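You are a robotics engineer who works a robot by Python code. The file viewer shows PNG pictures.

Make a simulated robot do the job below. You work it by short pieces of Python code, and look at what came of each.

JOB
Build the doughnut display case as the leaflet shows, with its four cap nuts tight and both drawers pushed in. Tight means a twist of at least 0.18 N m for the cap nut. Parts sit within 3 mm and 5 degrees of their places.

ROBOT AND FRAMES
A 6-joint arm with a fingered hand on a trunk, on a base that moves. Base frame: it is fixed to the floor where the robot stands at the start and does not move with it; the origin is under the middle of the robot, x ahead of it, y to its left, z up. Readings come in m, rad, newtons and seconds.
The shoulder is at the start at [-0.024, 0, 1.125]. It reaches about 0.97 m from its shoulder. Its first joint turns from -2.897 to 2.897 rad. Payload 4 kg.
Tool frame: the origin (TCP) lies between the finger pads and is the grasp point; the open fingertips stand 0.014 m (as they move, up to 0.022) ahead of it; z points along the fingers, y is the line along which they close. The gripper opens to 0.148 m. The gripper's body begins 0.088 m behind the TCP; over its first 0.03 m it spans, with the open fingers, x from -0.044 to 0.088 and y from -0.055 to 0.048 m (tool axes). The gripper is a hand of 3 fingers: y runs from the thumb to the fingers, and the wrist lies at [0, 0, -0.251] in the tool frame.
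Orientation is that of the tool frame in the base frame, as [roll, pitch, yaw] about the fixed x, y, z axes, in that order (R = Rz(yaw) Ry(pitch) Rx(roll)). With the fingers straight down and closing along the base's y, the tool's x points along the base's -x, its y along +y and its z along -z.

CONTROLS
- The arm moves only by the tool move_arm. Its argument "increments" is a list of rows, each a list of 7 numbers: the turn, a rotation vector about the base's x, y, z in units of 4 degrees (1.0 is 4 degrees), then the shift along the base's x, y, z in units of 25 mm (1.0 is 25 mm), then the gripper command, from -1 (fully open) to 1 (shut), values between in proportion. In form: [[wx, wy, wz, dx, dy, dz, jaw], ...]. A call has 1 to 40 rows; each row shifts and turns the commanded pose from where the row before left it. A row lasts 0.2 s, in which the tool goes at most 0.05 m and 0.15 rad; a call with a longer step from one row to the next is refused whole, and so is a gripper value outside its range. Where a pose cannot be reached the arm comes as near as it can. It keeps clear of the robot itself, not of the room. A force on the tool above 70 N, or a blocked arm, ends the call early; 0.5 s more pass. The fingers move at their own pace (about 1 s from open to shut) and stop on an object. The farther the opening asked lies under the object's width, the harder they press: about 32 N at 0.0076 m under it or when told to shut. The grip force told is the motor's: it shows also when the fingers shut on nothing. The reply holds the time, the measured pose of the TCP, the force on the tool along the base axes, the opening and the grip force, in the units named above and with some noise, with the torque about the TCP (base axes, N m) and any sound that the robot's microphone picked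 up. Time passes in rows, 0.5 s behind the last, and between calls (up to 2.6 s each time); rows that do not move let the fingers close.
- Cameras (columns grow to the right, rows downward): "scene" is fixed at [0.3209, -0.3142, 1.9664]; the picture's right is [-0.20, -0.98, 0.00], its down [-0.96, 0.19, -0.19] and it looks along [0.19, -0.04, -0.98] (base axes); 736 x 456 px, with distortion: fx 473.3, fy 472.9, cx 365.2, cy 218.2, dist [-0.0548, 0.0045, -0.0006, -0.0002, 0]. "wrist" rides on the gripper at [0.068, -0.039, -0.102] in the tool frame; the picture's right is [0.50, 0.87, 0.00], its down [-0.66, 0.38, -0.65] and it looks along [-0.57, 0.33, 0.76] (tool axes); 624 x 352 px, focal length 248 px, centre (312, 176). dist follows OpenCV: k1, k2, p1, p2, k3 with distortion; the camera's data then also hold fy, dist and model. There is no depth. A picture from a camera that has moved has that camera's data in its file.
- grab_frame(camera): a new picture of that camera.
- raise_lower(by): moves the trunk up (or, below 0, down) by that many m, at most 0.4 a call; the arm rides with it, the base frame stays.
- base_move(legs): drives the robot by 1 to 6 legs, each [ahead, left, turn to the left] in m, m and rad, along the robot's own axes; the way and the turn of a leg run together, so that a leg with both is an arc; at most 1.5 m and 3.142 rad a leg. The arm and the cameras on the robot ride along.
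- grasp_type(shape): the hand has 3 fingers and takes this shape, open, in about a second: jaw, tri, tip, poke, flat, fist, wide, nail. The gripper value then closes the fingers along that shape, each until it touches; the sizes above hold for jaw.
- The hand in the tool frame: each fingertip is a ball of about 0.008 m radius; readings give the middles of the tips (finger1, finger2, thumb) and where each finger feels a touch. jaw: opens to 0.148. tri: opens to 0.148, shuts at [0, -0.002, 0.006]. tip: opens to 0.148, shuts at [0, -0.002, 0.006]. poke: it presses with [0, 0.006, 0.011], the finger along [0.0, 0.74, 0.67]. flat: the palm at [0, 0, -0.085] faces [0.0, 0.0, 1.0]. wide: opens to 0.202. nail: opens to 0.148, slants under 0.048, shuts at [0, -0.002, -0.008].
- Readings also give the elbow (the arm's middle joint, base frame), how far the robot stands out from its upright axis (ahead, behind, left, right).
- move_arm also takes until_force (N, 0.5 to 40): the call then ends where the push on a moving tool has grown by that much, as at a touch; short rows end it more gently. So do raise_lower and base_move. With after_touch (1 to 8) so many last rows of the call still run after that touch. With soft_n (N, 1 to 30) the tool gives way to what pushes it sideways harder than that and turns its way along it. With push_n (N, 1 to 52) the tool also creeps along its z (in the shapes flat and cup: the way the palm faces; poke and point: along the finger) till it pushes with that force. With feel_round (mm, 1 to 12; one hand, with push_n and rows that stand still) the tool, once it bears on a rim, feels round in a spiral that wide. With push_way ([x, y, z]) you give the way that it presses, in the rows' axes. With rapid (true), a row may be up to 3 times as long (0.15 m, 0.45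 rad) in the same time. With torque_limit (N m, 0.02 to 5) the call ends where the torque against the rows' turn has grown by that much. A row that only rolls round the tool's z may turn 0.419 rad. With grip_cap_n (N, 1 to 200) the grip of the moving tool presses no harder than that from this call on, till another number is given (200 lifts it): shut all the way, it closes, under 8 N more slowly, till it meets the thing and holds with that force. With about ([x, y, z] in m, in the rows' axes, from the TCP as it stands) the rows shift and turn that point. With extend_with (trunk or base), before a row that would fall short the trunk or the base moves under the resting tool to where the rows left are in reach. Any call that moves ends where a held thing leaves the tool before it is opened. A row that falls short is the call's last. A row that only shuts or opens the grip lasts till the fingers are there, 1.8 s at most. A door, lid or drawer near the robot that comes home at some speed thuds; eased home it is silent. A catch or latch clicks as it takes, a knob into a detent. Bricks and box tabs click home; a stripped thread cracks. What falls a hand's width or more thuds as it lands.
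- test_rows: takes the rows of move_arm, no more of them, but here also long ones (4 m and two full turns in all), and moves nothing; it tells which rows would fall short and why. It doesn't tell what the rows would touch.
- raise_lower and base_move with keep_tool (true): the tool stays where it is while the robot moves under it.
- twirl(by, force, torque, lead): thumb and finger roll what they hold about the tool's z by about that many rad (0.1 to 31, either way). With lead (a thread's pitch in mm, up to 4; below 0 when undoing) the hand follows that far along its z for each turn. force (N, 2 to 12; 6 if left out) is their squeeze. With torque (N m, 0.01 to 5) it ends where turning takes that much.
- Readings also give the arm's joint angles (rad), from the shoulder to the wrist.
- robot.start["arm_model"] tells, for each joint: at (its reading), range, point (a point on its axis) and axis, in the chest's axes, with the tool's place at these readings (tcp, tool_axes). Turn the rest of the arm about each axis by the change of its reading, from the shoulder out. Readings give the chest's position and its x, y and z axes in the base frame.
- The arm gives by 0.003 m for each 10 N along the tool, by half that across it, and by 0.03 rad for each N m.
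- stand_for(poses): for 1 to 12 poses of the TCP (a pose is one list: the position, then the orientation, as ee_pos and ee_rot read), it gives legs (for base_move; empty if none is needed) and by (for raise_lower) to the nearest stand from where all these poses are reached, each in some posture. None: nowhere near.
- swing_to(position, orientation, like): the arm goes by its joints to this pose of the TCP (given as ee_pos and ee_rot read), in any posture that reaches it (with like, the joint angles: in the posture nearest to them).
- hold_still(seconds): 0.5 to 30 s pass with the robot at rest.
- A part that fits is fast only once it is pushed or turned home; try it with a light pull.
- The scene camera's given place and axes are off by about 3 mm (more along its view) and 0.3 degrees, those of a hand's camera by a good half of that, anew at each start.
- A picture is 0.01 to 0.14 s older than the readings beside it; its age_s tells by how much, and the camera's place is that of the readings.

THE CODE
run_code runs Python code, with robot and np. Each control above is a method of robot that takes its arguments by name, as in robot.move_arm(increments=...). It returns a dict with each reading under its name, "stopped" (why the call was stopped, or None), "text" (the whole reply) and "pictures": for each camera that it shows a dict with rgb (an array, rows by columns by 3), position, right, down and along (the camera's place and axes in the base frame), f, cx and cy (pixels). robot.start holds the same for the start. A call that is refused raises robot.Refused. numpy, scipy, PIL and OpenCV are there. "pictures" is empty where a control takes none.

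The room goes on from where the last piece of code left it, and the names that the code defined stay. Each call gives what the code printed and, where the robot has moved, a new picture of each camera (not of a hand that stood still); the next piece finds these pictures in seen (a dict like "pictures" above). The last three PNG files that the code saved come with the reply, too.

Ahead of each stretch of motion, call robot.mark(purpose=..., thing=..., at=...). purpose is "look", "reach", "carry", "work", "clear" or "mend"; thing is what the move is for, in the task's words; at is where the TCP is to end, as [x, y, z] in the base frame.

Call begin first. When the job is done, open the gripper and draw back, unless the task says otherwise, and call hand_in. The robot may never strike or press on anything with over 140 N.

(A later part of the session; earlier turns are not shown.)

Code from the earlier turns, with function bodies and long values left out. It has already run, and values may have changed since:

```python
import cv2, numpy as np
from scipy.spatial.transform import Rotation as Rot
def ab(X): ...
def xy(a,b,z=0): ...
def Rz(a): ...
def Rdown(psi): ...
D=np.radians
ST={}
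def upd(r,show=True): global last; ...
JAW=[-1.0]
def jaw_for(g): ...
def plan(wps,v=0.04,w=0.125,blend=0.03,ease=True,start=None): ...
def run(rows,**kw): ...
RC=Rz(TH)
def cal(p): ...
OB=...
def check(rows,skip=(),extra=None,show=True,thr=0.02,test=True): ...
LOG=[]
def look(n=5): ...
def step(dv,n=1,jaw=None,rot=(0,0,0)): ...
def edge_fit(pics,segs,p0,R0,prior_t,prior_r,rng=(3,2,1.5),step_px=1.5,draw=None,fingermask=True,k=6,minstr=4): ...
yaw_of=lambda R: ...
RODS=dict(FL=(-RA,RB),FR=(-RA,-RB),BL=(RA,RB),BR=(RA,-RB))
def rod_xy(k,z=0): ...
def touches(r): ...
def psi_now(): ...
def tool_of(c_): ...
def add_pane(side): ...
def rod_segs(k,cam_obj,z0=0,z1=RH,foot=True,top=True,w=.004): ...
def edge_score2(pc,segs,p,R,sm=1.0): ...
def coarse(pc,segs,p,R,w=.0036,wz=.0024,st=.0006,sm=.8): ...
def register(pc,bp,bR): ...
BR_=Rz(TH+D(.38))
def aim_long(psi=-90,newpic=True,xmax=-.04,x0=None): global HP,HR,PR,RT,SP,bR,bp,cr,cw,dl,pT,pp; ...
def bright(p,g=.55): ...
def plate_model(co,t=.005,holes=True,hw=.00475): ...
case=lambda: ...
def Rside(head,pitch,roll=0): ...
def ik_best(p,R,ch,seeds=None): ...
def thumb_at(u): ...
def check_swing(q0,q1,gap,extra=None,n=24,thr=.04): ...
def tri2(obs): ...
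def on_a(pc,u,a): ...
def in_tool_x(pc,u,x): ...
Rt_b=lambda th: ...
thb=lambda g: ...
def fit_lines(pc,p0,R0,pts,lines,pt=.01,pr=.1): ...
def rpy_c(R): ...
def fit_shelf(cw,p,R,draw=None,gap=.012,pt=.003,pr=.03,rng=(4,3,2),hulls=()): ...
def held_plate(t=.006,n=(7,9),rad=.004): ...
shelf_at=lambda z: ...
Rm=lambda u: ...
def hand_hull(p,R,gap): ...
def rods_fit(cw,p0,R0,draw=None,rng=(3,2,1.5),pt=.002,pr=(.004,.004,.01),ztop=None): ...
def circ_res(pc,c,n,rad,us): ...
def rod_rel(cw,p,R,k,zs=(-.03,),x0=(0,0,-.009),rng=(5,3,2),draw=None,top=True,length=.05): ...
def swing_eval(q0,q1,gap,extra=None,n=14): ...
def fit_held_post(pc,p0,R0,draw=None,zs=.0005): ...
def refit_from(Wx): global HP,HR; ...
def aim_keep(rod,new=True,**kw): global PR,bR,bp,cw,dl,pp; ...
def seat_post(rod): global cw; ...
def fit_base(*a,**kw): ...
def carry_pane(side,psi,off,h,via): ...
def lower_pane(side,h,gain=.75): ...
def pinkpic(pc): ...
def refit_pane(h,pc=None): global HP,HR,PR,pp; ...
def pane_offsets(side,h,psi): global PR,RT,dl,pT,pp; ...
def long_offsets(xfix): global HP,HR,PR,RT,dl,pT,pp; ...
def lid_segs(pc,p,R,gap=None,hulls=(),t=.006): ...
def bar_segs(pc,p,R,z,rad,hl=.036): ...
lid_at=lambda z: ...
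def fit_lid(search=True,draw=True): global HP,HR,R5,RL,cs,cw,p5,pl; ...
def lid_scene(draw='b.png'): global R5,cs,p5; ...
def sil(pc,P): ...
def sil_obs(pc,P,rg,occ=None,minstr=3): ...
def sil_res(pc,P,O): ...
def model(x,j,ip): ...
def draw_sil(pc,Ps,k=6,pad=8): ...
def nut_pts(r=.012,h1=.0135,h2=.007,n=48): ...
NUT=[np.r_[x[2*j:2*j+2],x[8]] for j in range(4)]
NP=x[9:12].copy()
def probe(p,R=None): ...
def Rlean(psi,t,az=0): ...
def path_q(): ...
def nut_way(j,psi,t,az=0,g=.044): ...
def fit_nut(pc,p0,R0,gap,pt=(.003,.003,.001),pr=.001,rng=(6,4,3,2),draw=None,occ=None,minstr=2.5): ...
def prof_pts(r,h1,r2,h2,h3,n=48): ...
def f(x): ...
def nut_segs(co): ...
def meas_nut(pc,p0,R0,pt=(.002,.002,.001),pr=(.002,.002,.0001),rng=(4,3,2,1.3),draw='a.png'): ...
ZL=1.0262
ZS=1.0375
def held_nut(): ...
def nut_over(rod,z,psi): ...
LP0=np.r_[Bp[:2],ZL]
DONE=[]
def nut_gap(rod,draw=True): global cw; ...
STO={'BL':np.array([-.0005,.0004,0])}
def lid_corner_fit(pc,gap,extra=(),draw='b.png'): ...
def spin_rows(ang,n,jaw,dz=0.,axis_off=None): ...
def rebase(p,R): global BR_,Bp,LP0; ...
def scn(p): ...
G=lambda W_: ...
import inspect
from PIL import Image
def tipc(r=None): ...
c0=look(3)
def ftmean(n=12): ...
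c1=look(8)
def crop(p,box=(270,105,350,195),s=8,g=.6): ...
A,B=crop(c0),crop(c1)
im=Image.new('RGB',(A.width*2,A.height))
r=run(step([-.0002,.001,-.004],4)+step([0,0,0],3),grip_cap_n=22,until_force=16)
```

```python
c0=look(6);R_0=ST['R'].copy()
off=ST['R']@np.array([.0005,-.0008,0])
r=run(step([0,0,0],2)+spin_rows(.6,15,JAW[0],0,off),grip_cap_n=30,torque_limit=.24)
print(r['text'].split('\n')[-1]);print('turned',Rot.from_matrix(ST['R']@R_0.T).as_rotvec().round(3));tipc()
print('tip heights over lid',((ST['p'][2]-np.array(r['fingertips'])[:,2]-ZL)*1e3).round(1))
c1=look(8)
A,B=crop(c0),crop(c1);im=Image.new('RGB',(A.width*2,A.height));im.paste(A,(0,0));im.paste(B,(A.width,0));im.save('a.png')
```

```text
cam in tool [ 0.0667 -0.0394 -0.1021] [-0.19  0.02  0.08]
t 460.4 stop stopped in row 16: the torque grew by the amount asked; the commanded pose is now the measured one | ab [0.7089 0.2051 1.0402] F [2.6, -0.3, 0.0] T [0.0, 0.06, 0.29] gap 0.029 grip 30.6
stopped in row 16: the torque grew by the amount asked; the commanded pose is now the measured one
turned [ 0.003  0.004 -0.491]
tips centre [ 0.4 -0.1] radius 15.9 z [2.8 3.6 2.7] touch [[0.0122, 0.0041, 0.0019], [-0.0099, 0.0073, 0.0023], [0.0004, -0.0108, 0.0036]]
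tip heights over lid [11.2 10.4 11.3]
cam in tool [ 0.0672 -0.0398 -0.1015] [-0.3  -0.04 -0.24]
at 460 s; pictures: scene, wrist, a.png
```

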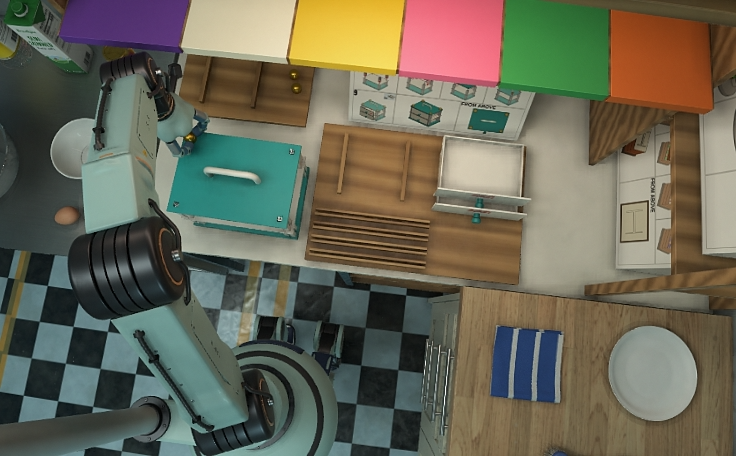

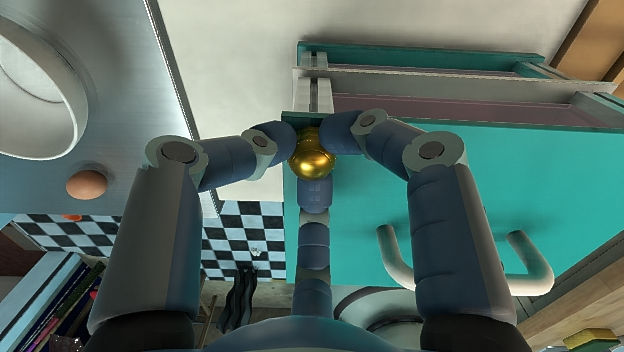

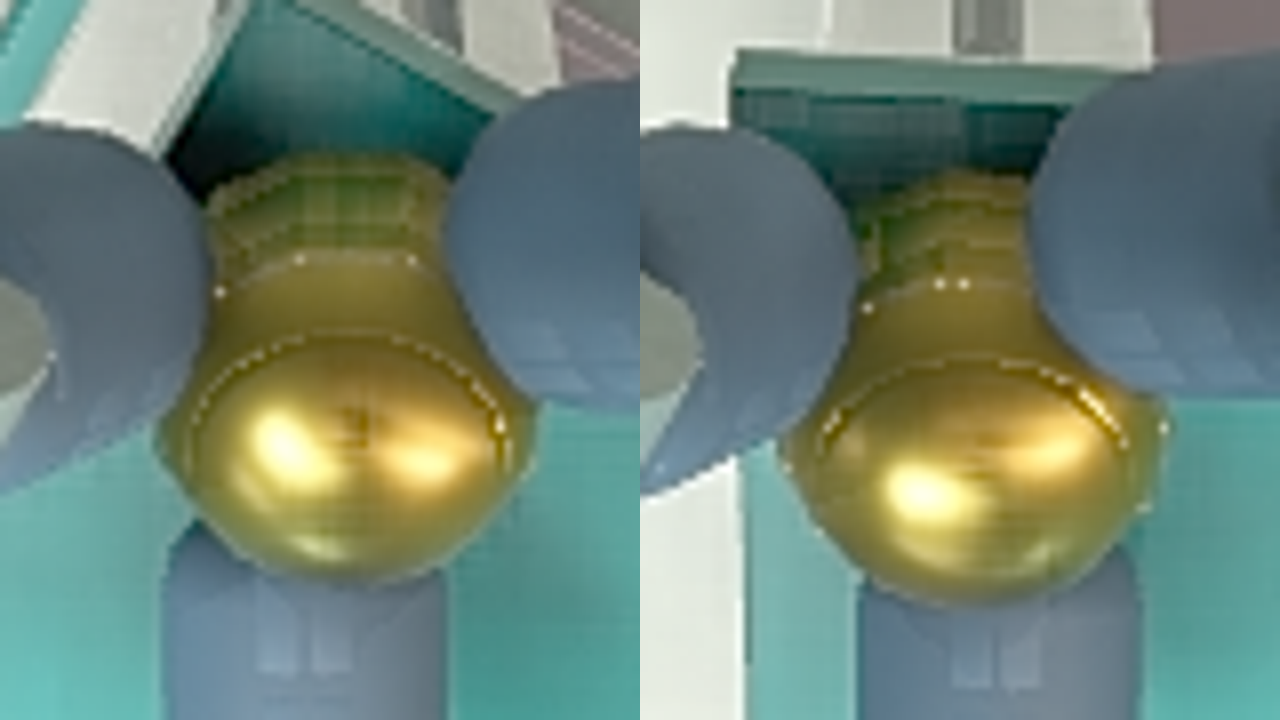

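```python
DONE.append('BL');TORQ={'BL':.29}
cw=cal(LOG[-1])
lp,lR=lid_corner_fit(cw,.029);print(ab(lp),rpy_c(lR),edge_fit.info,'| old',ab(LP0),yaw_of(BR_))
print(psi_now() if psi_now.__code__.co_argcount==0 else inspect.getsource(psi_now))
print(OB.keys()); print({k:ab(rod_xy(k)) for k in RODS}); print([ab(n) for n in NUT])
```

```text
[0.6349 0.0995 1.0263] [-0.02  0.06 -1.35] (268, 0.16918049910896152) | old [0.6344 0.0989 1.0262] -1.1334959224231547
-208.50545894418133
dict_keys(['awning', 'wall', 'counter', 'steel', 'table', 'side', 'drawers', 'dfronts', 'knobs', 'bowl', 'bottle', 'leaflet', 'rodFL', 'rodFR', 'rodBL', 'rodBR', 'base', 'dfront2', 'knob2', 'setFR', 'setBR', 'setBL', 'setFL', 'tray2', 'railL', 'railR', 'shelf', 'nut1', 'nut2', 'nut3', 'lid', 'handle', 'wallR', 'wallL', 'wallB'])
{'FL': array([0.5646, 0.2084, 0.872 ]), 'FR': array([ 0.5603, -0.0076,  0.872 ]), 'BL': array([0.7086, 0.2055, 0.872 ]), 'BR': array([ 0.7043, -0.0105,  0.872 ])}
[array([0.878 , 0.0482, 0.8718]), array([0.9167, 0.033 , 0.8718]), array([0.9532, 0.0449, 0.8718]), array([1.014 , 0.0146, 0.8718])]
at 460 s; pictures: b.png
```

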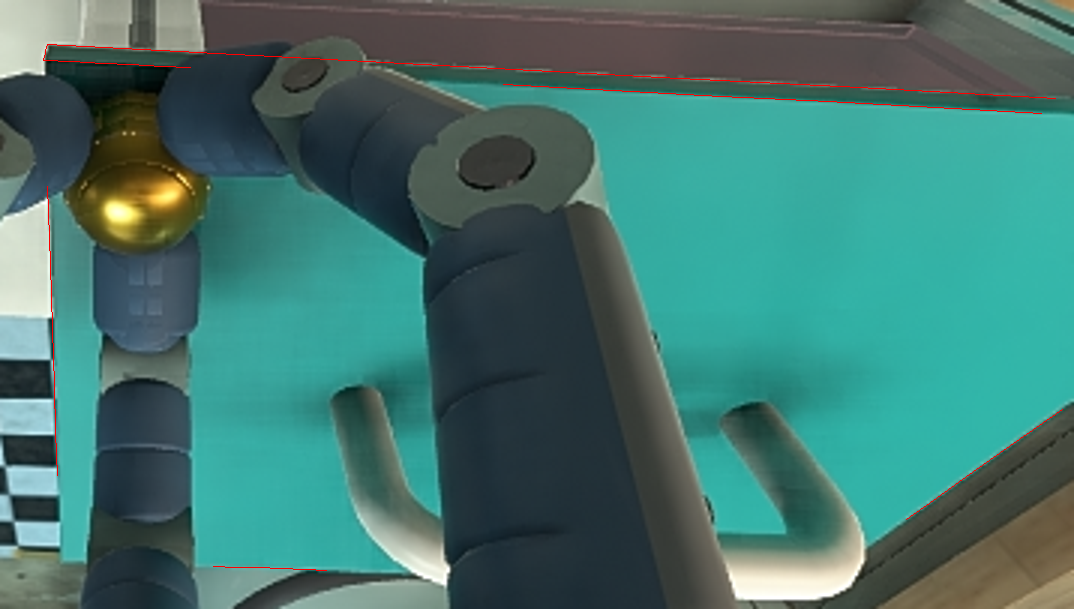

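```python
rebase(lp,lR)
p0=ST['p'].copy();ps0=psi_now()
J0=JAW[0];JAW[0]=jaw_for(.044)
for psi,t in[(-72,2),(-72,0),(-72,4)]:
    W=nut_way(1,psi,t,g=.040)
    pg,Rg=W[-1];W[-1]=(pg+[0,0,.004],Rg)
    wps=[(p0+xy(-.002,0,.022),Rlean(ps0,3)),(xy(.705,.175,1.09),Rlean(ps0+40,9)),(xy(.745,.08,1.09),Rlean(psi-25,19))]+W
    rows=plan(wps,v=.04,w=.14,blend=.02)
    check(rows,skip=('capBL','rodBL'),thr=.03,test=False);Q=path_q();print(ab(pg))
JAW[0]=J0
```

```text
rows 26 ik 0.0 q [-0.03  1.08  0.    0.7  -0.01  1.19 -0.27] step 0.26 | every row | near: {'awning': (13, 'wrist', 0), 'counter': (15, 'th', 25), 'setBL': (18, 'f1', 0), 'tray2': (4, 'th', 25), 'nut1': (6, 'f2', 24), 'nut2': (14, 'f2', 25), 'lid': (7, 'f2', 0), 'handle': (21, 'f2', 3), 'wallL': (14, 'f2', 0), 'wallB': (18, 'f1', 0)}
min j6 0.32 min j4 0.7 j5 -0.19 -0.01 j7 -0.27 2.52
[0.9165 0.033  0.8867]
rows 26 ik 0.0 q [-0.03  1.14  0.    0.59 -0.    1.29 -0.27] step 0.27 | every row | near: {'awning': (12, 'arm', 22), 'counter': (16, 'f1', 25), 'setBL': (18, 'f1', 0), 'tray2': (5, 'f1', 25), 'nut1': (6, 'f2', 24), 'nut2': (14, 'f2', 25), 'lid': (7, 'f2', 0), 'handle': (21, 'f2', 3), 'wallL': (14, 'f2', 0), 'wallB': (18, 'f1', 0)}
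min j6 0.32 min j4 0.59 j5 -0.2 -0.0 j7 -0.27 2.52
[0.9167 0.033  0.8864]
rows 26 ik 0.0 q [-0.03  1.04  0.    0.8  -0.01  1.11 -0.27] step 0.26 | every row | near: {'awning': (12, 'wrist', 0), 'counter': (15, 'th', 25), 'setBL': (18, 'f1', 0), 'tray2': (3, 'th', 25), 'nut1': (6, 'f2', 24), 'nut2': (14, 'f2', 25), 'lid': (7, 'f2', 0), 'handle': (21, 'f2', 3), 'wallL': (14, 'f2', 0), 'wallB': (18, 'f1', 0)}
min j6 0.33 min j4 0.8 j5 -0.19 -0.01 j7 -0.27 2.52
[0.9163 0.033  0.8871]
at 460 s; pictures: none, as the robot has not moved
```

```python
robot.mark(purpose='clear',thing='cap nut',at=[float(v) for v in p0+[0,0,.02]])
r=run(step([0,0,.0015],1,jaw_for(.044)))
psi,t=-72,2
W=nut_way(1,psi,t,g=.040);pg,Rg=W[-1];W[-1]=(pg+[0,0,.004],Rg)
wps=[(p0+xy(-.002,0,.022),Rlean(ps0,3)),(xy(.705,.175,1.09),Rlean(ps0+40,9)),(xy(.745,.08,1.09),Rlean(psi-25,19))]+W
rows=plan(wps,v=.04,w=.14,blend=.02)
robot.mark(purpose='reach',thing='cap nut',at=[float(v) for v in pg])
if check(rows,skip=('capBL','rodBL'),thr=.015):
    r=run(rows);print(touches(r));tipc()
    cw=cal(look(6));tp,tR=tool_of(cw)
    n2,Rn=fit_nut(cw,NUT[1],np.eye(3),.040,draw='a.png');print(fit_nut.info,'nut',ab(n2),'in tool',(tR.T@(n2-tp)*1e3).round(1))
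```

```text
t 461.1 stop None | ab [0.7082 0.2049 1.0414] F [0.8, -0.1, -0.3] T [0.01, -0.03, 0.01] gap 0.0369 grip 0.0
rows 26 ik 0.0 q [-0.03  1.08  0.    0.7  -0.01  1.19 -0.27] step 0.26 | every row is in reach | near: {'awning': (13, 'wrist', 0), 'tray2': (4, 'th', 25), 'nut1': (6, 'f2', 24), 'nut2': (14, 'f2', 25), 'lid': (8, 'f2', 0), 'wallL': (15, 'f2', 0)}
t 466.9 stop None | ab [0.9168 0.0355 0.8907] F [0.9, 0.9, 0.1] T [0.0, -0.02, 0.0] gap 0.0398 grip 0.0
['fingertips: [[0.0243, 0.014, 0.0056], [-0.0237, 0.0138, 0.0062], [0.0003, -0.0286, 0.0063]]']
Traceback (most recent call last):
  File "code211", line 9, in <module>
    r=run(rows);print(touches(r));tipc()
                                  ~~~~^^
  File "code203", line 4, in tipc
    print('tips centre',(c*1e3).round(1),'radius',round(np.linalg.norm(T[0,:2]-c)*1e3,1),'z',(T[:,2]*1e3).round(1),'touch',r['touch']);return c
                                                                                                                           ~^^^^^^^^^
KeyError: 'touch'
at 467 s; pictures: scene, wrist
```

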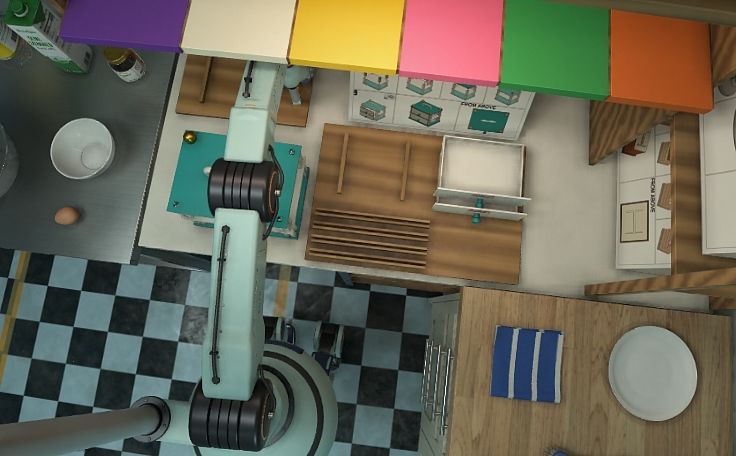

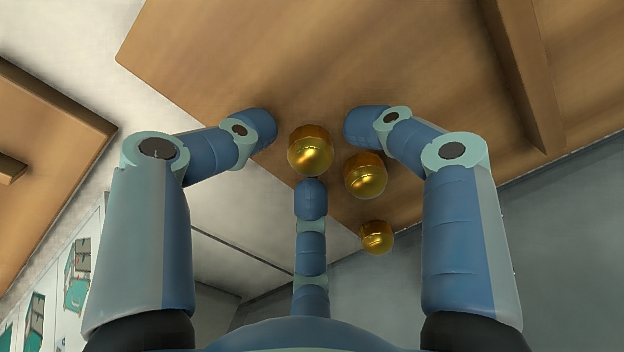

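```python
def tipc(r=None):
    r=last if r is None else r
    T=np.array(r['fingertips']);A=2*(T[1:,:2]-T[0,:2]);b_=(T[1:,:2]**2).sum(1)-(T[0,:2]**2).sum();c=np.linalg.solve(A,b_)
    print('tips centre',(c*1e3).round(1),'radius',round(np.linalg.norm(T[0,:2]-c)*1e3,1),'z',(T[:,2]*1e3).round(1),'touch',r.get('touch'));return c
cw=cal(look(6));tp,tR=tool_of(cw)
n2,Rn=meas_nut(cw,NUT[1],np.eye(3),pt=(.003,.003,.0005),pr=(.001,.001,.0001),rng=(6,4,3,2,1.3));print(edge_fit.info,'nut',ab(n2),'in tool',(tR.T@(n2-tp)*1e3).round(1),'tp',ab(tp))
n3,Rn=fit_nut(cw,NUT[1],np.eye(3),.040,draw='b.png');print(fit_nut.info,'nut',ab(n3),'in tool',(tR.T@(n3-tp)*1e3).round(1))
```

```text
cam in tool [ 0.066  -0.0405 -0.1017] [-0.22  0.02  0.02]
(82, 0.3281989931171506) nut [0.9169 0.0327 0.8727] in tool [ 0.5 -0.7 18.1] tp [0.917  0.0325 0.8908]
(118, 0.3) nut [0.9174 0.0322 0.8713] in tool [-0.2 -0.4 19.6]
at 467 s; pictures: a.png, b.png
```

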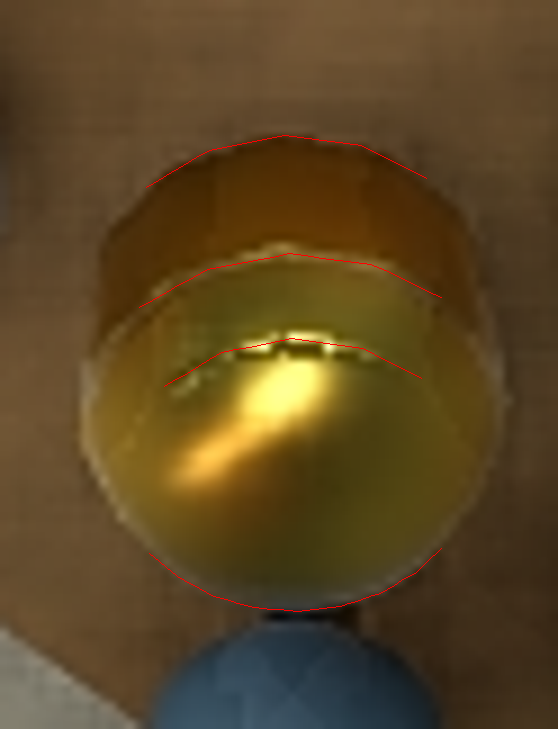

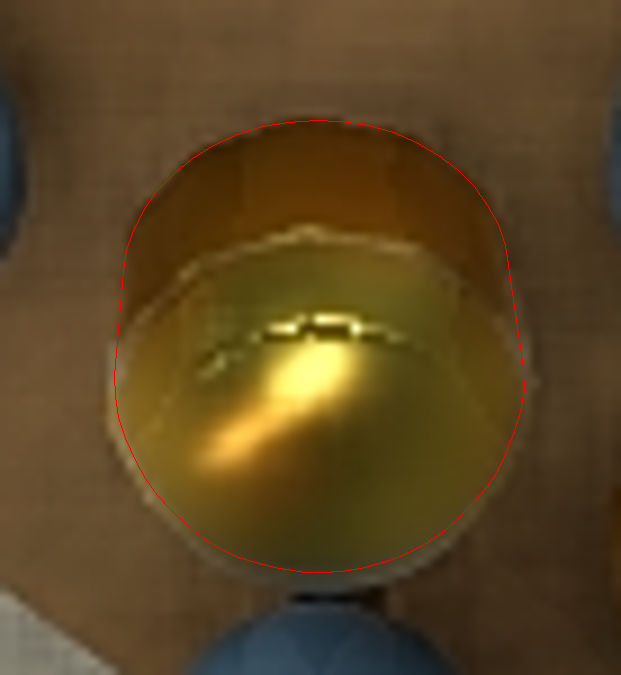

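```python
dv=ST['R']@np.array([-.0004,0,0]);dv[2]=-.0042
r=run(step(dv*.6,1,jaw_for(.037))+step(dv*.4,1,jaw_for(.034))+step([0,0,0],1,jaw_for(.012))+step([0,0,0],1,jaw_for(.012)),grip_cap_n=12);tipc()
cw=cal(look(6));tp,tR=tool_of(cw)
n2,Rn=meas_nut(cw,np.r_[n2[:2],.8722],np.eye(3),pt=(.002,.002,.001),pr=(.01,.01,.0001));HP=tR.T@(n2-tp);HR=tR.T@Rn;print(edge_fit.info,'nut',ab(n2),rpy_c(Rn),'in tool',(HP*1e3).round(1))
```

```text
t 468.4 stop None | ab [0.9169 0.0332 0.8856] F [0.3, -0.1, -0.3] T [-0.04, 0.01, 0.0] gap 0.026 grip 11.9
tips centre [ 0.1 -0.7] radius 17.3 z [4.  3.3 5.2] touch [[0.0109, 0.0055, 0.0038], [-0.0097, 0.0073, 0.0038], [0.0011, -0.0137, 0.0048]]
cam in tool [ 0.0683 -0.0388 -0.1022] [-0.06  0.01  0.05]
(92, 0.2530921295414332) nut [0.9155 0.0345 0.8713] [ 0.78  0.26 18.19] in tool [ 2.2 -2.1 14.6]
at 468 s; pictures: scene, wrist, a.png
```

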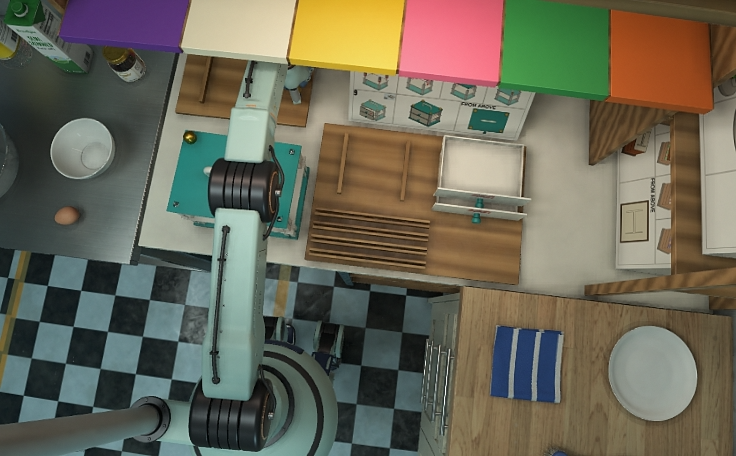

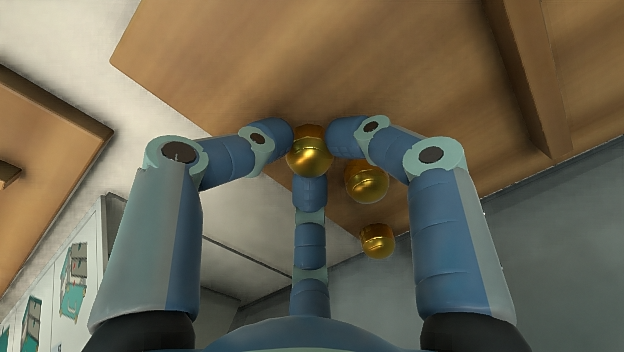

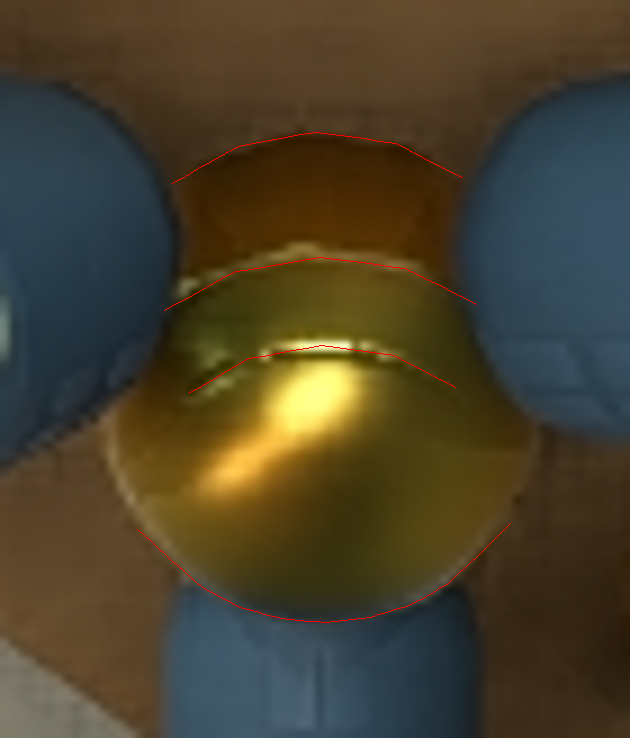

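```python
OB.pop('nut1',None)
p0=ST['p'].copy();b0=ab(p0)[1]
for psE in (74,50):
    pe,Re=nut_over('BR',ZS+.005,psE)
    f=lambda u:-72+(psE+72)*u
    wps=[(p0+xy(-.002,0,.010),Rlean(f(0),5)),(p0+xy(-.012,0,.028),Rlean(f(.03),15)),(xy(.858,b0-.002,.962),Rlean(f(.22),26)),(xy(.82,b0-.01,1.06),Rlean(f(.52),33)),(xy(.74,-.002,1.085),Rlean(f(.8),17)),(pe+xy(.002,0,.010),Rlean(f(.98),3)),(pe,Re)]
    rows=plan(wps,v=.04,w=.14,blend=.02);check(rows,skip=('rodBR',),extra=held_nut(),thr=.03,test=False);Q=path_q();print((Re@[.068,-.039,0])@RC)
```

```text
rows 23 ik 0.0 q [ 0.06  0.29  0.    1.68  0.05  1.07 -2.93] step 0.27 | every row | near: {'awning': (3, 'wrist', 22), 'counter': (13, 'held', 0), 'setBR': (18, 'held', 22), 'tray2': (2, 'held', 0), 'nut2': (13, 'f2', 0), 'lid': (-6, 'cam', 6), 'wallR': (21, 'held', 22), 'wallB': (10, 'cam', 6)}
min j6 0.33 min j4 0.88 j5 -0.13 0.05 j7 -2.93 -0.27
[ 0.0187 -0.0761 -0.0033]
rows 20 ik 0.0 q [ 0.06  0.28  0.    1.7   0.06  1.04 -2.52] step 0.27 | every row | near: {'awning': (6, 'wrist', 19), 'counter': (14, 'held', 0), 'setBR': (18, 'held', 19), 'tray2': (2, 'held', 0), 'nut2': (13, 'f2', 0), 'lid': (-5, 'cam', 5), 'wallR': (21, 'held', 19), 'wallB': (11, 'cam', 5)}
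min j6 0.33 min j4 0.88 j5 -0.12 0.06 j7 -2.52 -0.27
[-0.0139 -0.0771 -0.0033]
at 468 s; pictures: none, as the robot has not moved
```

```python
def nut_over_v(rod,z,psi):
    R=Rdown(D(psi));return np.r_[rod_xy(rod)[:2],z]-R@HP,R
psE=70
for us in[(0,0,.02,.2,.62,.97),(0,0,0,.12,.6,.97),(0,.03,.08,.25,.65,.97)]:
    pe,Re=nut_over_v('BR',ZS+.005,psE)
    f=lambda u:-72+(psE+72)*u
    wps=[(p0+xy(-.002,0,.010),Rlean(f(us[0]),5)),(p0+xy(-.012,0,.028),Rlean(f(us[1]),15)),(xy(.858,b0-.002,.962),Rlean(f(us[2]),26)),(xy(.82,b0-.01,1.06),Rlean(f(us[3]),32)),(xy(.745,-.002,1.088),Rlean(f(us[4]),19)),(pe+xy(.002,0,.010),Rlean(f(us[5]),3)),(pe,Re)]
    rows=plan(wps,v=.04,w=.145,blend=.02);check(rows,skip=('rodBR',),extra=held_nut(),thr=.03,test=False);Q=path_q()
```

```text
rows 23 ik 0.0 q [ 0.04  0.27  0.    1.71  0.01  1.02 -2.82] step 0.3 | every row | near: {'awning': (11, 'wrist', 22), 'counter': (14, 'held', 0), 'setBR': (18, 'held', 22), 'tray2': (2, 'held', 0), 'nut2': (13, 'f2', 0), 'lid': (9, 'cam', 4), 'wallR': (20, 'held', 22), 'wallB': (20, 'held', 22)}
min j6 0.35 min j4 0.89 j5 -0.1 0.06 j7 -2.82 -0.25
rows 23 ik 0.0 q [ 0.04  0.27  0.    1.71  0.01  1.02 -2.82] step 0.31 | every row | near: {'awning': (11, 'wrist', 22), 'counter': (14, 'held', 0), 'setBR': (18, 'held', 22), 'tray2': (3, 'held', 0), 'nut2': (13, 'f2', 0), 'lid': (12, 'held', 22), 'wallR': (20, 'held', 22), 'wallB': (20, 'held', 22)}
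min j6 0.35 min j4 0.9 j5 -0.09 0.08 j7 -2.82 -0.22
rows 22 ik 0.0 q [ 0.04  0.27  0.    1.71  0.01  1.02 -2.82] step 0.28 | every row | near: {'awning': (11, 'wrist', 21), 'counter': (14, 'held', 0), 'setBR': (18, 'held', 21), 'tray2': (2, 'held', 0), 'nut2': (13, 'f2', 0), 'lid': (3, 'cam', 4), 'wallR': (20, 'held', 21), 'wallB': (19, 'cam', 4)}
min j6 0.35 min j4 0.89 j5 -0.1 0.06 j7 -2.82 -0.27
at 468 s; pictures: none, as the robot has not moved
```

```python
us=(0,0,0,.12,.6,.97)
wps=[(p0+xy(-.002,0,.010),Rlean(f(us[0]),5)),(p0+xy(-.012,0,.028),Rlean(f(us[1]),15)),(xy(.858,b0-.002,.962),Rlean(f(us[2]),26)),(xy(.82,b0-.01,1.06),Rlean(f(us[3]),32)),(xy(.745,-.002,1.088),Rlean(f(us[4]),19)),(pe+xy(.002,0,.010),Rlean(f(us[5]),3)),(pe,Re)]
rows=plan(wps,v=.04,w=.145,blend=.02)
robot.mark(purpose='carry',thing='cap nut',at=[float(v) for v in pe-[0,0,.013]])
def over_stud(rod,gap=.029):
    global HP,HR,cw
    cw=cal(look(8));tp,tR=tool_of(cw)
    n2,Rn=meas_nut(cw,tp+tR@HP,tR@HR,pt=(.0015,.0015,.001),pr=(.01,.01,.0001));HP=tR.T@(n2-tp);HR=tR.T@Rn;print('nut',edge_fit.info,ab(n2),rpy_c(Rn)[:2],'in tool',(HP*1e3).round(1))
    lp,lR=lid_corner_fit(cw,gap,[nut_pts(*NP)@Rn.T+n2]);st=lp+lR@([*RODS[rod],0]+STO.get(rod,np.zeros(3)))
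    print('lid',ab(lp),rpy_c(lR),edge_fit.info,'| stud foot - nut (ab mm)',((st-n2)@RC*1e3).round(1));return st-n2,lp,lR
if check(rows,skip=('rodBR',),extra=held_nut(),thr=.012):
    r=run(rows);tipc();d,lp,lR=over_stud('BR')
```

```text
rows 23 ik 0.0 q [ 0.04  0.27  0.    1.71  0.01  1.02 -2.82] step 0.31 | every row is in reach | near: {'awning': (11, 'wrist', 22), 'tray2': (3, 'held', 0)}
t 473.5 stop None | ab [ 0.7041 -0.0077  1.0577] F [0.4, 0.7, -2.1] T [0.0, 0.03, -0.04] gap 0.0257 grip 12.7
tips centre [ 0.1 -0.5] radius 17.4 z [3.8 3.7 5.2] touch [[0.0109, 0.0057, 0.0034], [-0.01, 0.007, 0.0043], [0.0011, -0.0138, 0.0052]]
cam in tool [ 0.0678 -0.0384 -0.1029] [-0.34  0.1  -0.06]
nut (91, 0.21394441495805797) [ 0.7037 -0.0084  1.0438] [1.91 2.16] in tool [ 2.  -1.6 15.4]
lid [0.6345 0.0986 1.0278] [ 0.05 -0.   -1.32] (277, 0.13240155495291436) | stud foot - nut (ab mm) [  0.3  -2.6 -16.1]
at 473 s; pictures: scene, wrist, a.png, b.png
```

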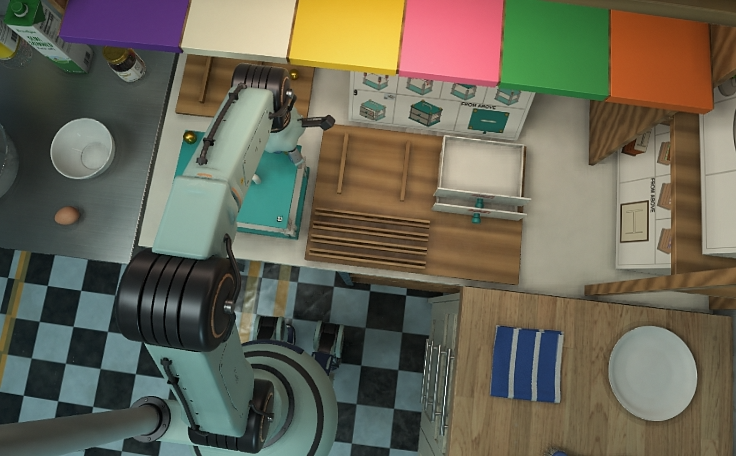

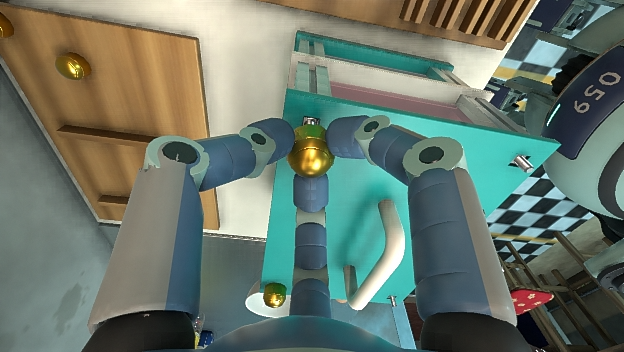

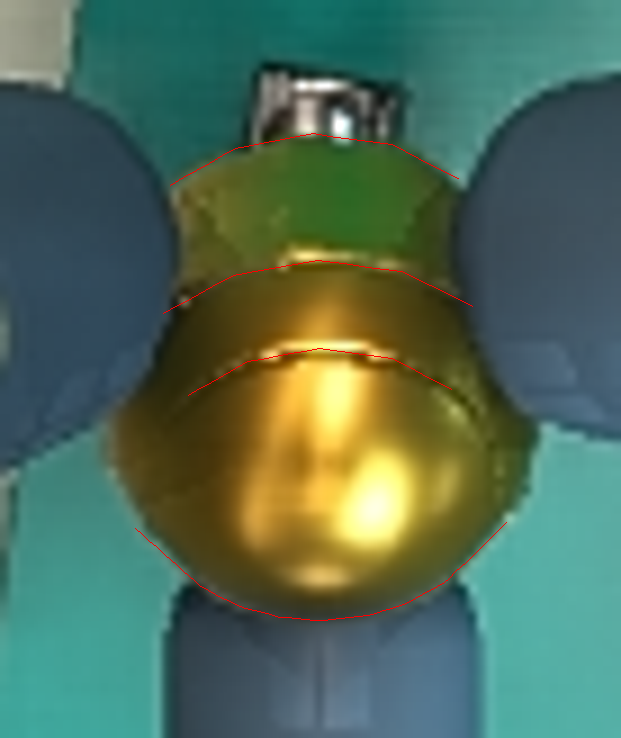

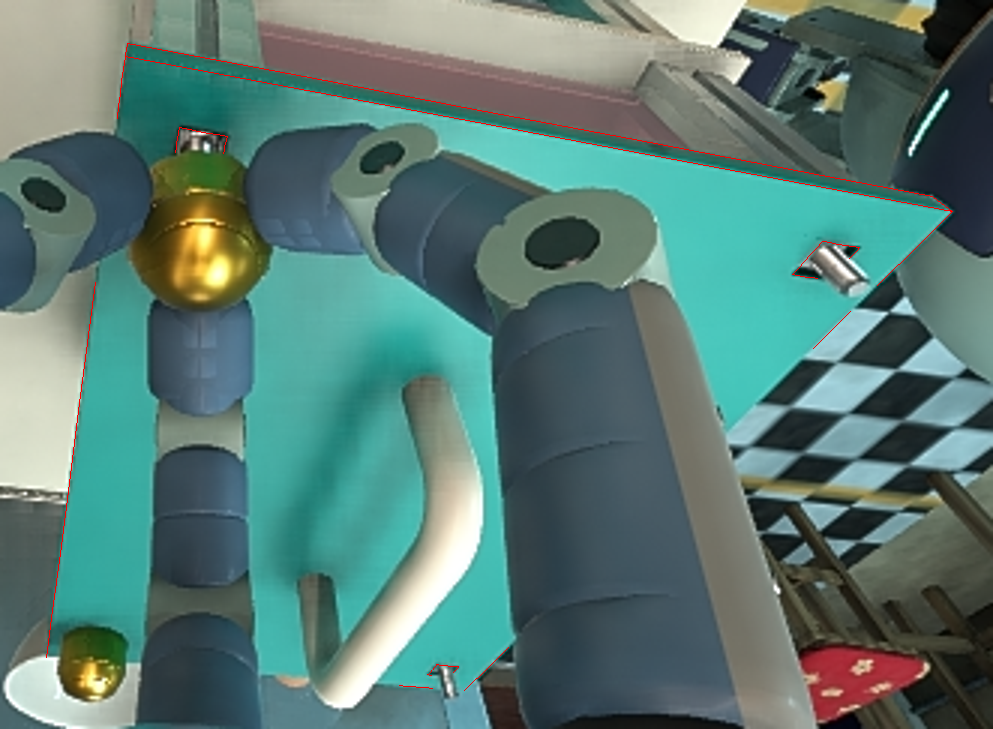

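```python
z0=ST['p'][2]
rows=step([d[0],d[1],-.001],1)+step([0,0,-.0015],1)+step([0,0,-.0144],12)
r=run(rows,until_force=3.5);print('down',round((z0-ST['p'][2])*1e3,1));tipc();print(touches(r)[2:])
d,lp,lR=over_stud('BR')
```

```text
t 475.4 stop stopped in row 7: the force on the tool changed by as much as was asked; the commanded pose now lies on the row's line, as far along as the tool got | ab [ 0.7034 -0.0089  1.0527] F [-0.2, -1.0, 1.0] T [0.0, 0.01, 0.03] gap 0.0257 grip 11.5
down 5.0
tips centre [ 0.1 -0.5] radius 17.4 z [3.8 3.7 5.2] touch [[0.0114, 0.0063, 0.0039], [-0.0103, 0.0074, 0.0033], [0.0007, -0.0131, 0.0056]]
[]
cam in tool [ 0.0671 -0.0388 -0.1029] [-0.1   0.12 -0.02]
nut (91, 0.22750274106170562) [ 0.7037 -0.0095  1.0384] [2.35 2.51] in tool [ 2.  -1.5 15.4]
lid [0.635  0.1002 1.027 ] [-0.02  0.04 -1.34] (294, 0.14904529575296435) | stud foot - nut (ab mm) [  0.8   0.  -11.4]
at 475 s; pictures: scene, wrist, a.png, b.png
```

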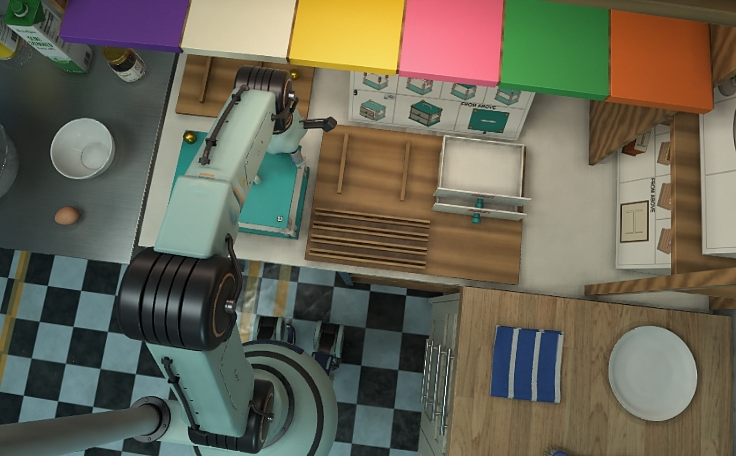

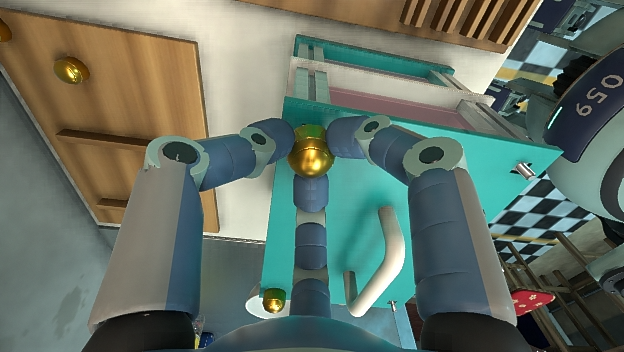

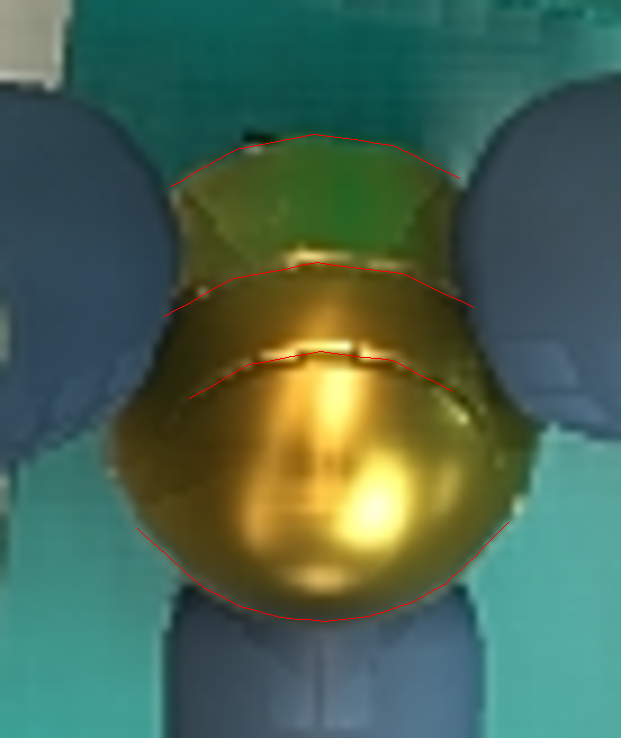

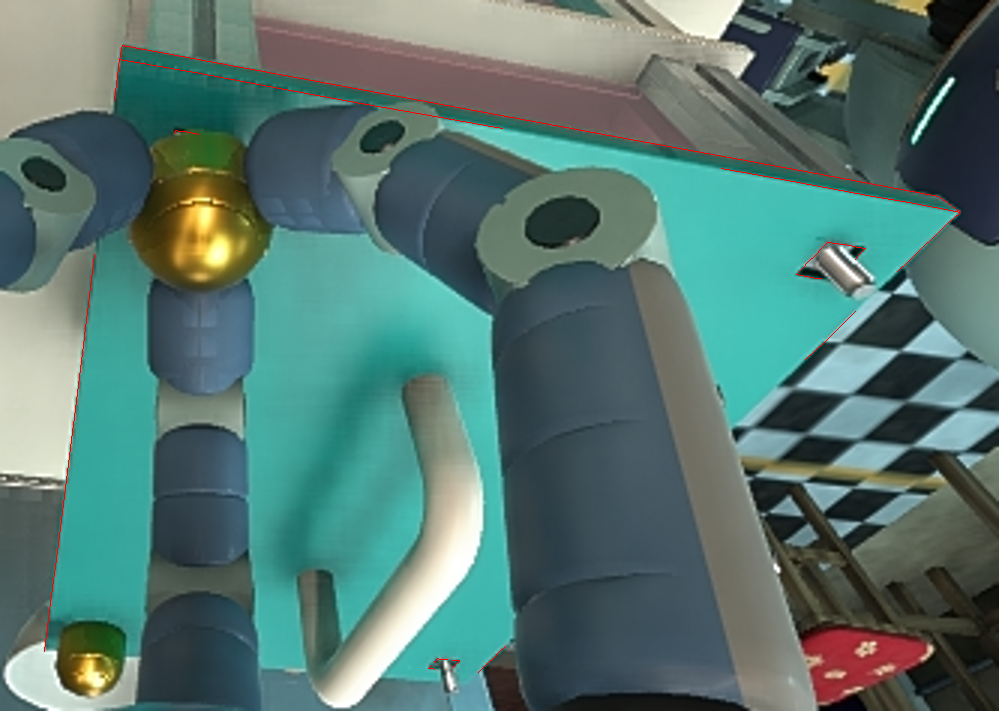

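```python
z0=ST['p'][2]
rows=step(xy(.0010,0,.0004),1)+step([0,0,-.012],10)
r=run(rows,until_force=3.5);print('down',round((z0-ST['p'][2])*1e3,1));tipc();print(touches(r)[2:])
d,lp,lR=over_stud('BR')
```

```text
t 477.6 stop stopped in row 9: the force on the tool changed by as much as was asked; the commanded pose now lies on the row's line, as far along as the tool got | ab [ 0.7048 -0.0095  1.0452] F [1.2, -1.5, -0.3] T [0.03, 0.01, -0.03] gap 0.0249 grip 11.8
down 7.5
tips centre [-0.2 -0.3] radius 17.6 z [5.6 4.7 5.2] touch [[0.0111, 0.0058, 0.0043], [-0.0103, 0.0082, 0.005], [0.0009, -0.0135, 0.0051]]
[]
cam in tool [ 0.0666 -0.0391 -0.102 ] [-0.11 -0.   -0.13]
nut (87, 0.19409086675846468) [ 0.7058 -0.0097  1.0297] [1.77 1.95] in tool [ 2.1 -1.6 15.7]
lid [0.635  0.1003 1.0263] [-0.03  0.05 -1.29] (317, 0.1365245439796545) | stud foot - nut (ab mm) [-1.2  0.4 -3.4]
at 478 s; pictures: scene, wrist, a.png, b.png
```

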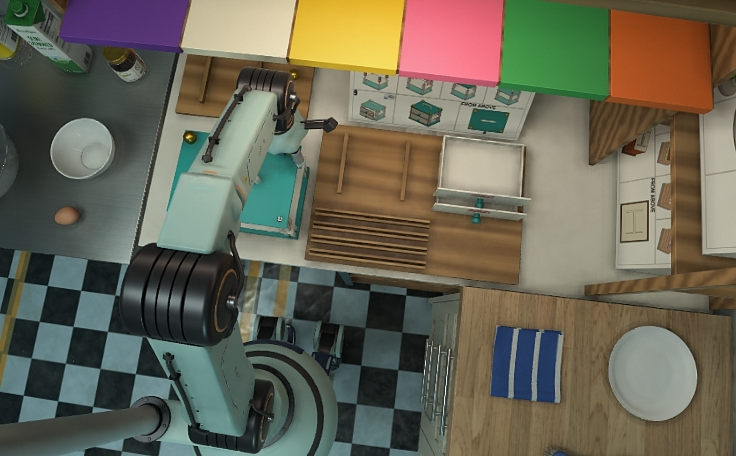

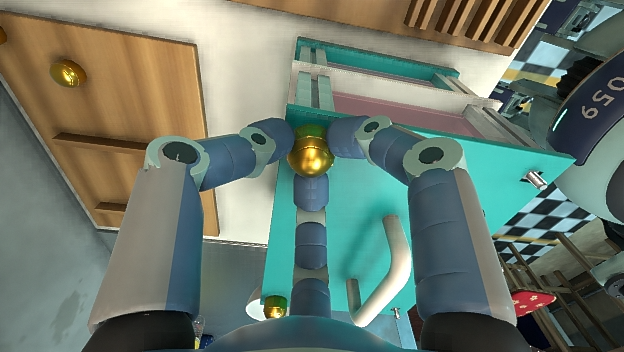

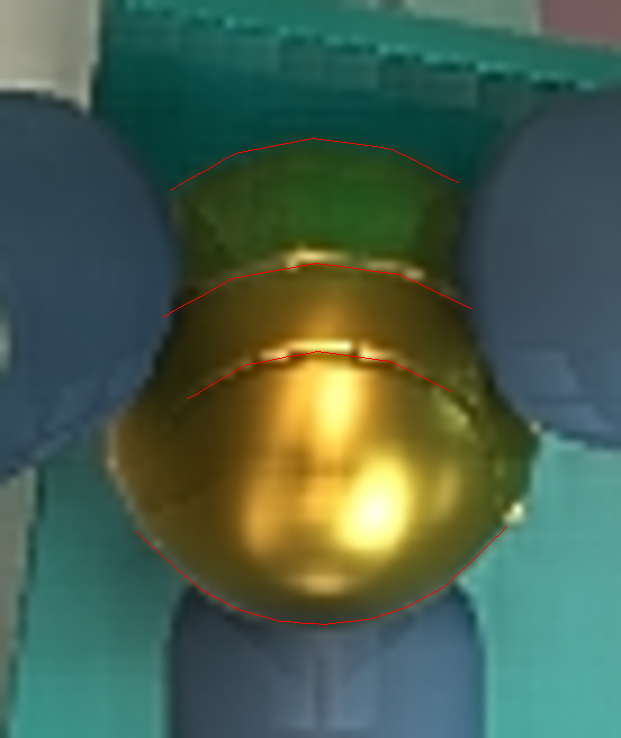

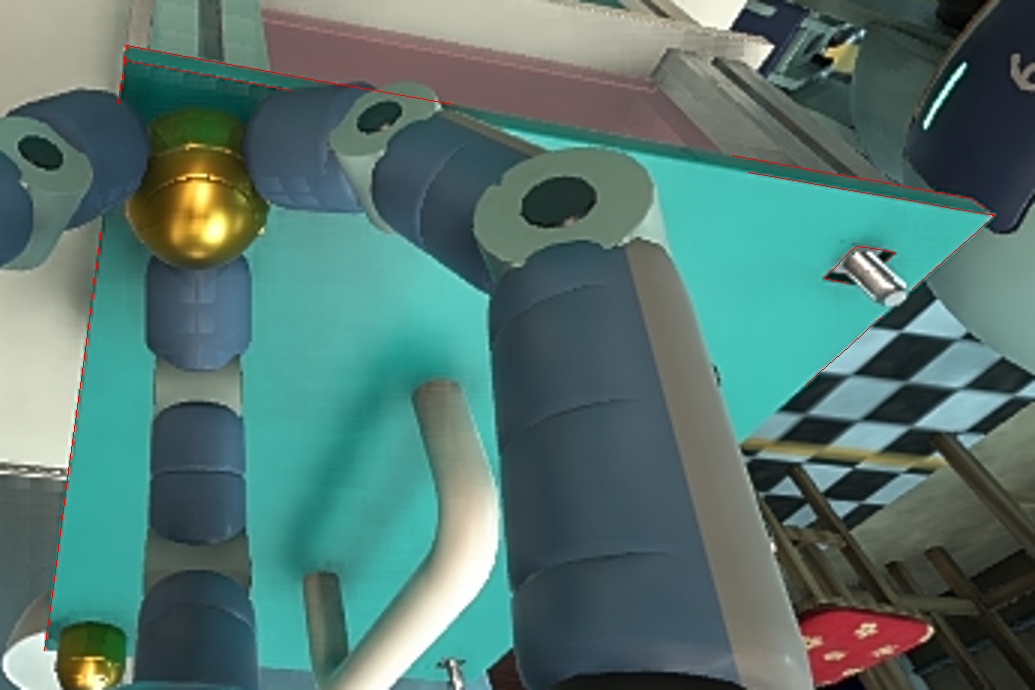

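```python
def spin_e(ang,vmax,jaw,dz=0.,off=(0,0),shift=(0,0,0)):
    """eased spin; ang>0 clockwise; off: axis in tool xy"""
    n=max(1,int(np.ceil(abs(ang)/vmax)))
    while True:
        w=np.ones(n+1);w[0]=.5;w[-1]=.5
        if abs(ang)/w.sum()<=vmax: break
        n+=1
    u=np.r_[0,np.cumsum(w)/w.sum()];o=ST['R']@np.r_[off,0.];o[2]=0;rows=[]
    for i in range(len(w)):
        a0,a1=-ang*u[i],-ang*u[i+1];d=(Rz(a0)@o-Rz(a1)@o)+(np.array(shift,float)+[0,0,dz])*(u[i+1]-u[i])
        rows.append([0.,0.,float((a1-a0)/D(4)),*[float(v) for v in d/.025],float(jaw)])
    return rows
def gapnow(rod,gap=.029):
    global cw
    cw=cal(look(6));tp,tR=tool_of(cw)
    lp,lR=lid_corner_fit(cw,gap,[nut_pts(*NP)+np.r_[rod_xy(rod)[:2],ZL+.002]]);st=lp+lR@([*RODS[rod],0]+STO.get(rod,np.zeros(3)))
    n2,Rn=meas_nut(cw,st+[0,0,.002],np.eye(3),pt=(.0007,.0007,.003))
    print('lid',ab(lp),rpy_c(lR),'nut - stud foot',((n2-st)@RC*1e3).round(2),'nut in tool',(tR.T@(n2-tp)*1e3).round(1),edge_fit.info);return n2,st,lp,lR
robot.mark(purpose='work',thing='cap nut',at=[float(v) for v in ST['p']-[0,0,.004]])
ang=2.88-ST['q'][6]
r=run(spin_e(ang,.33,JAW[0],-.0016,(.0003,-.0007),xy(-.0005,0,0)),torque_limit=.085);print(r['text'].split('\n')[-1],ST['q']);tipc();print(touches(r)[2:])
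n2,st,lp,lR=gapnow('BR')
```

```text
t 482.0 stop None | ab [ 0.7046 -0.0098  1.0449] F [2.5, 0.3, 0.2] T [0.02, -0.02, 0.0] gap 0.0248 grip 11.6
stops so far: 1 [ 0.04   0.291  0.     1.721 -0.002  0.998  2.883]
tips centre [-0.4 -0.9] radius 17.1 z [5.4 4.5 5.2] touch [[0.0105, 0.0059, 0.0046], [-0.0099, 0.0064, 0.0041], [0.0016, -0.0129, 0.0042]]
[]
cam in tool [ 0.0673 -0.0383 -0.1029] [-0.07  0.06 -0.12]
lid [0.6342 0.0993 1.0278] [ 0.04  0.06 -1.17] nut - stud foot [ 1.58 -0.14  3.67] nut in tool [ 2.  -2.2 14.7] (89, 0.33686256397249487)
at 482 s; pictures: scene, wrist, b.png, a.png
```

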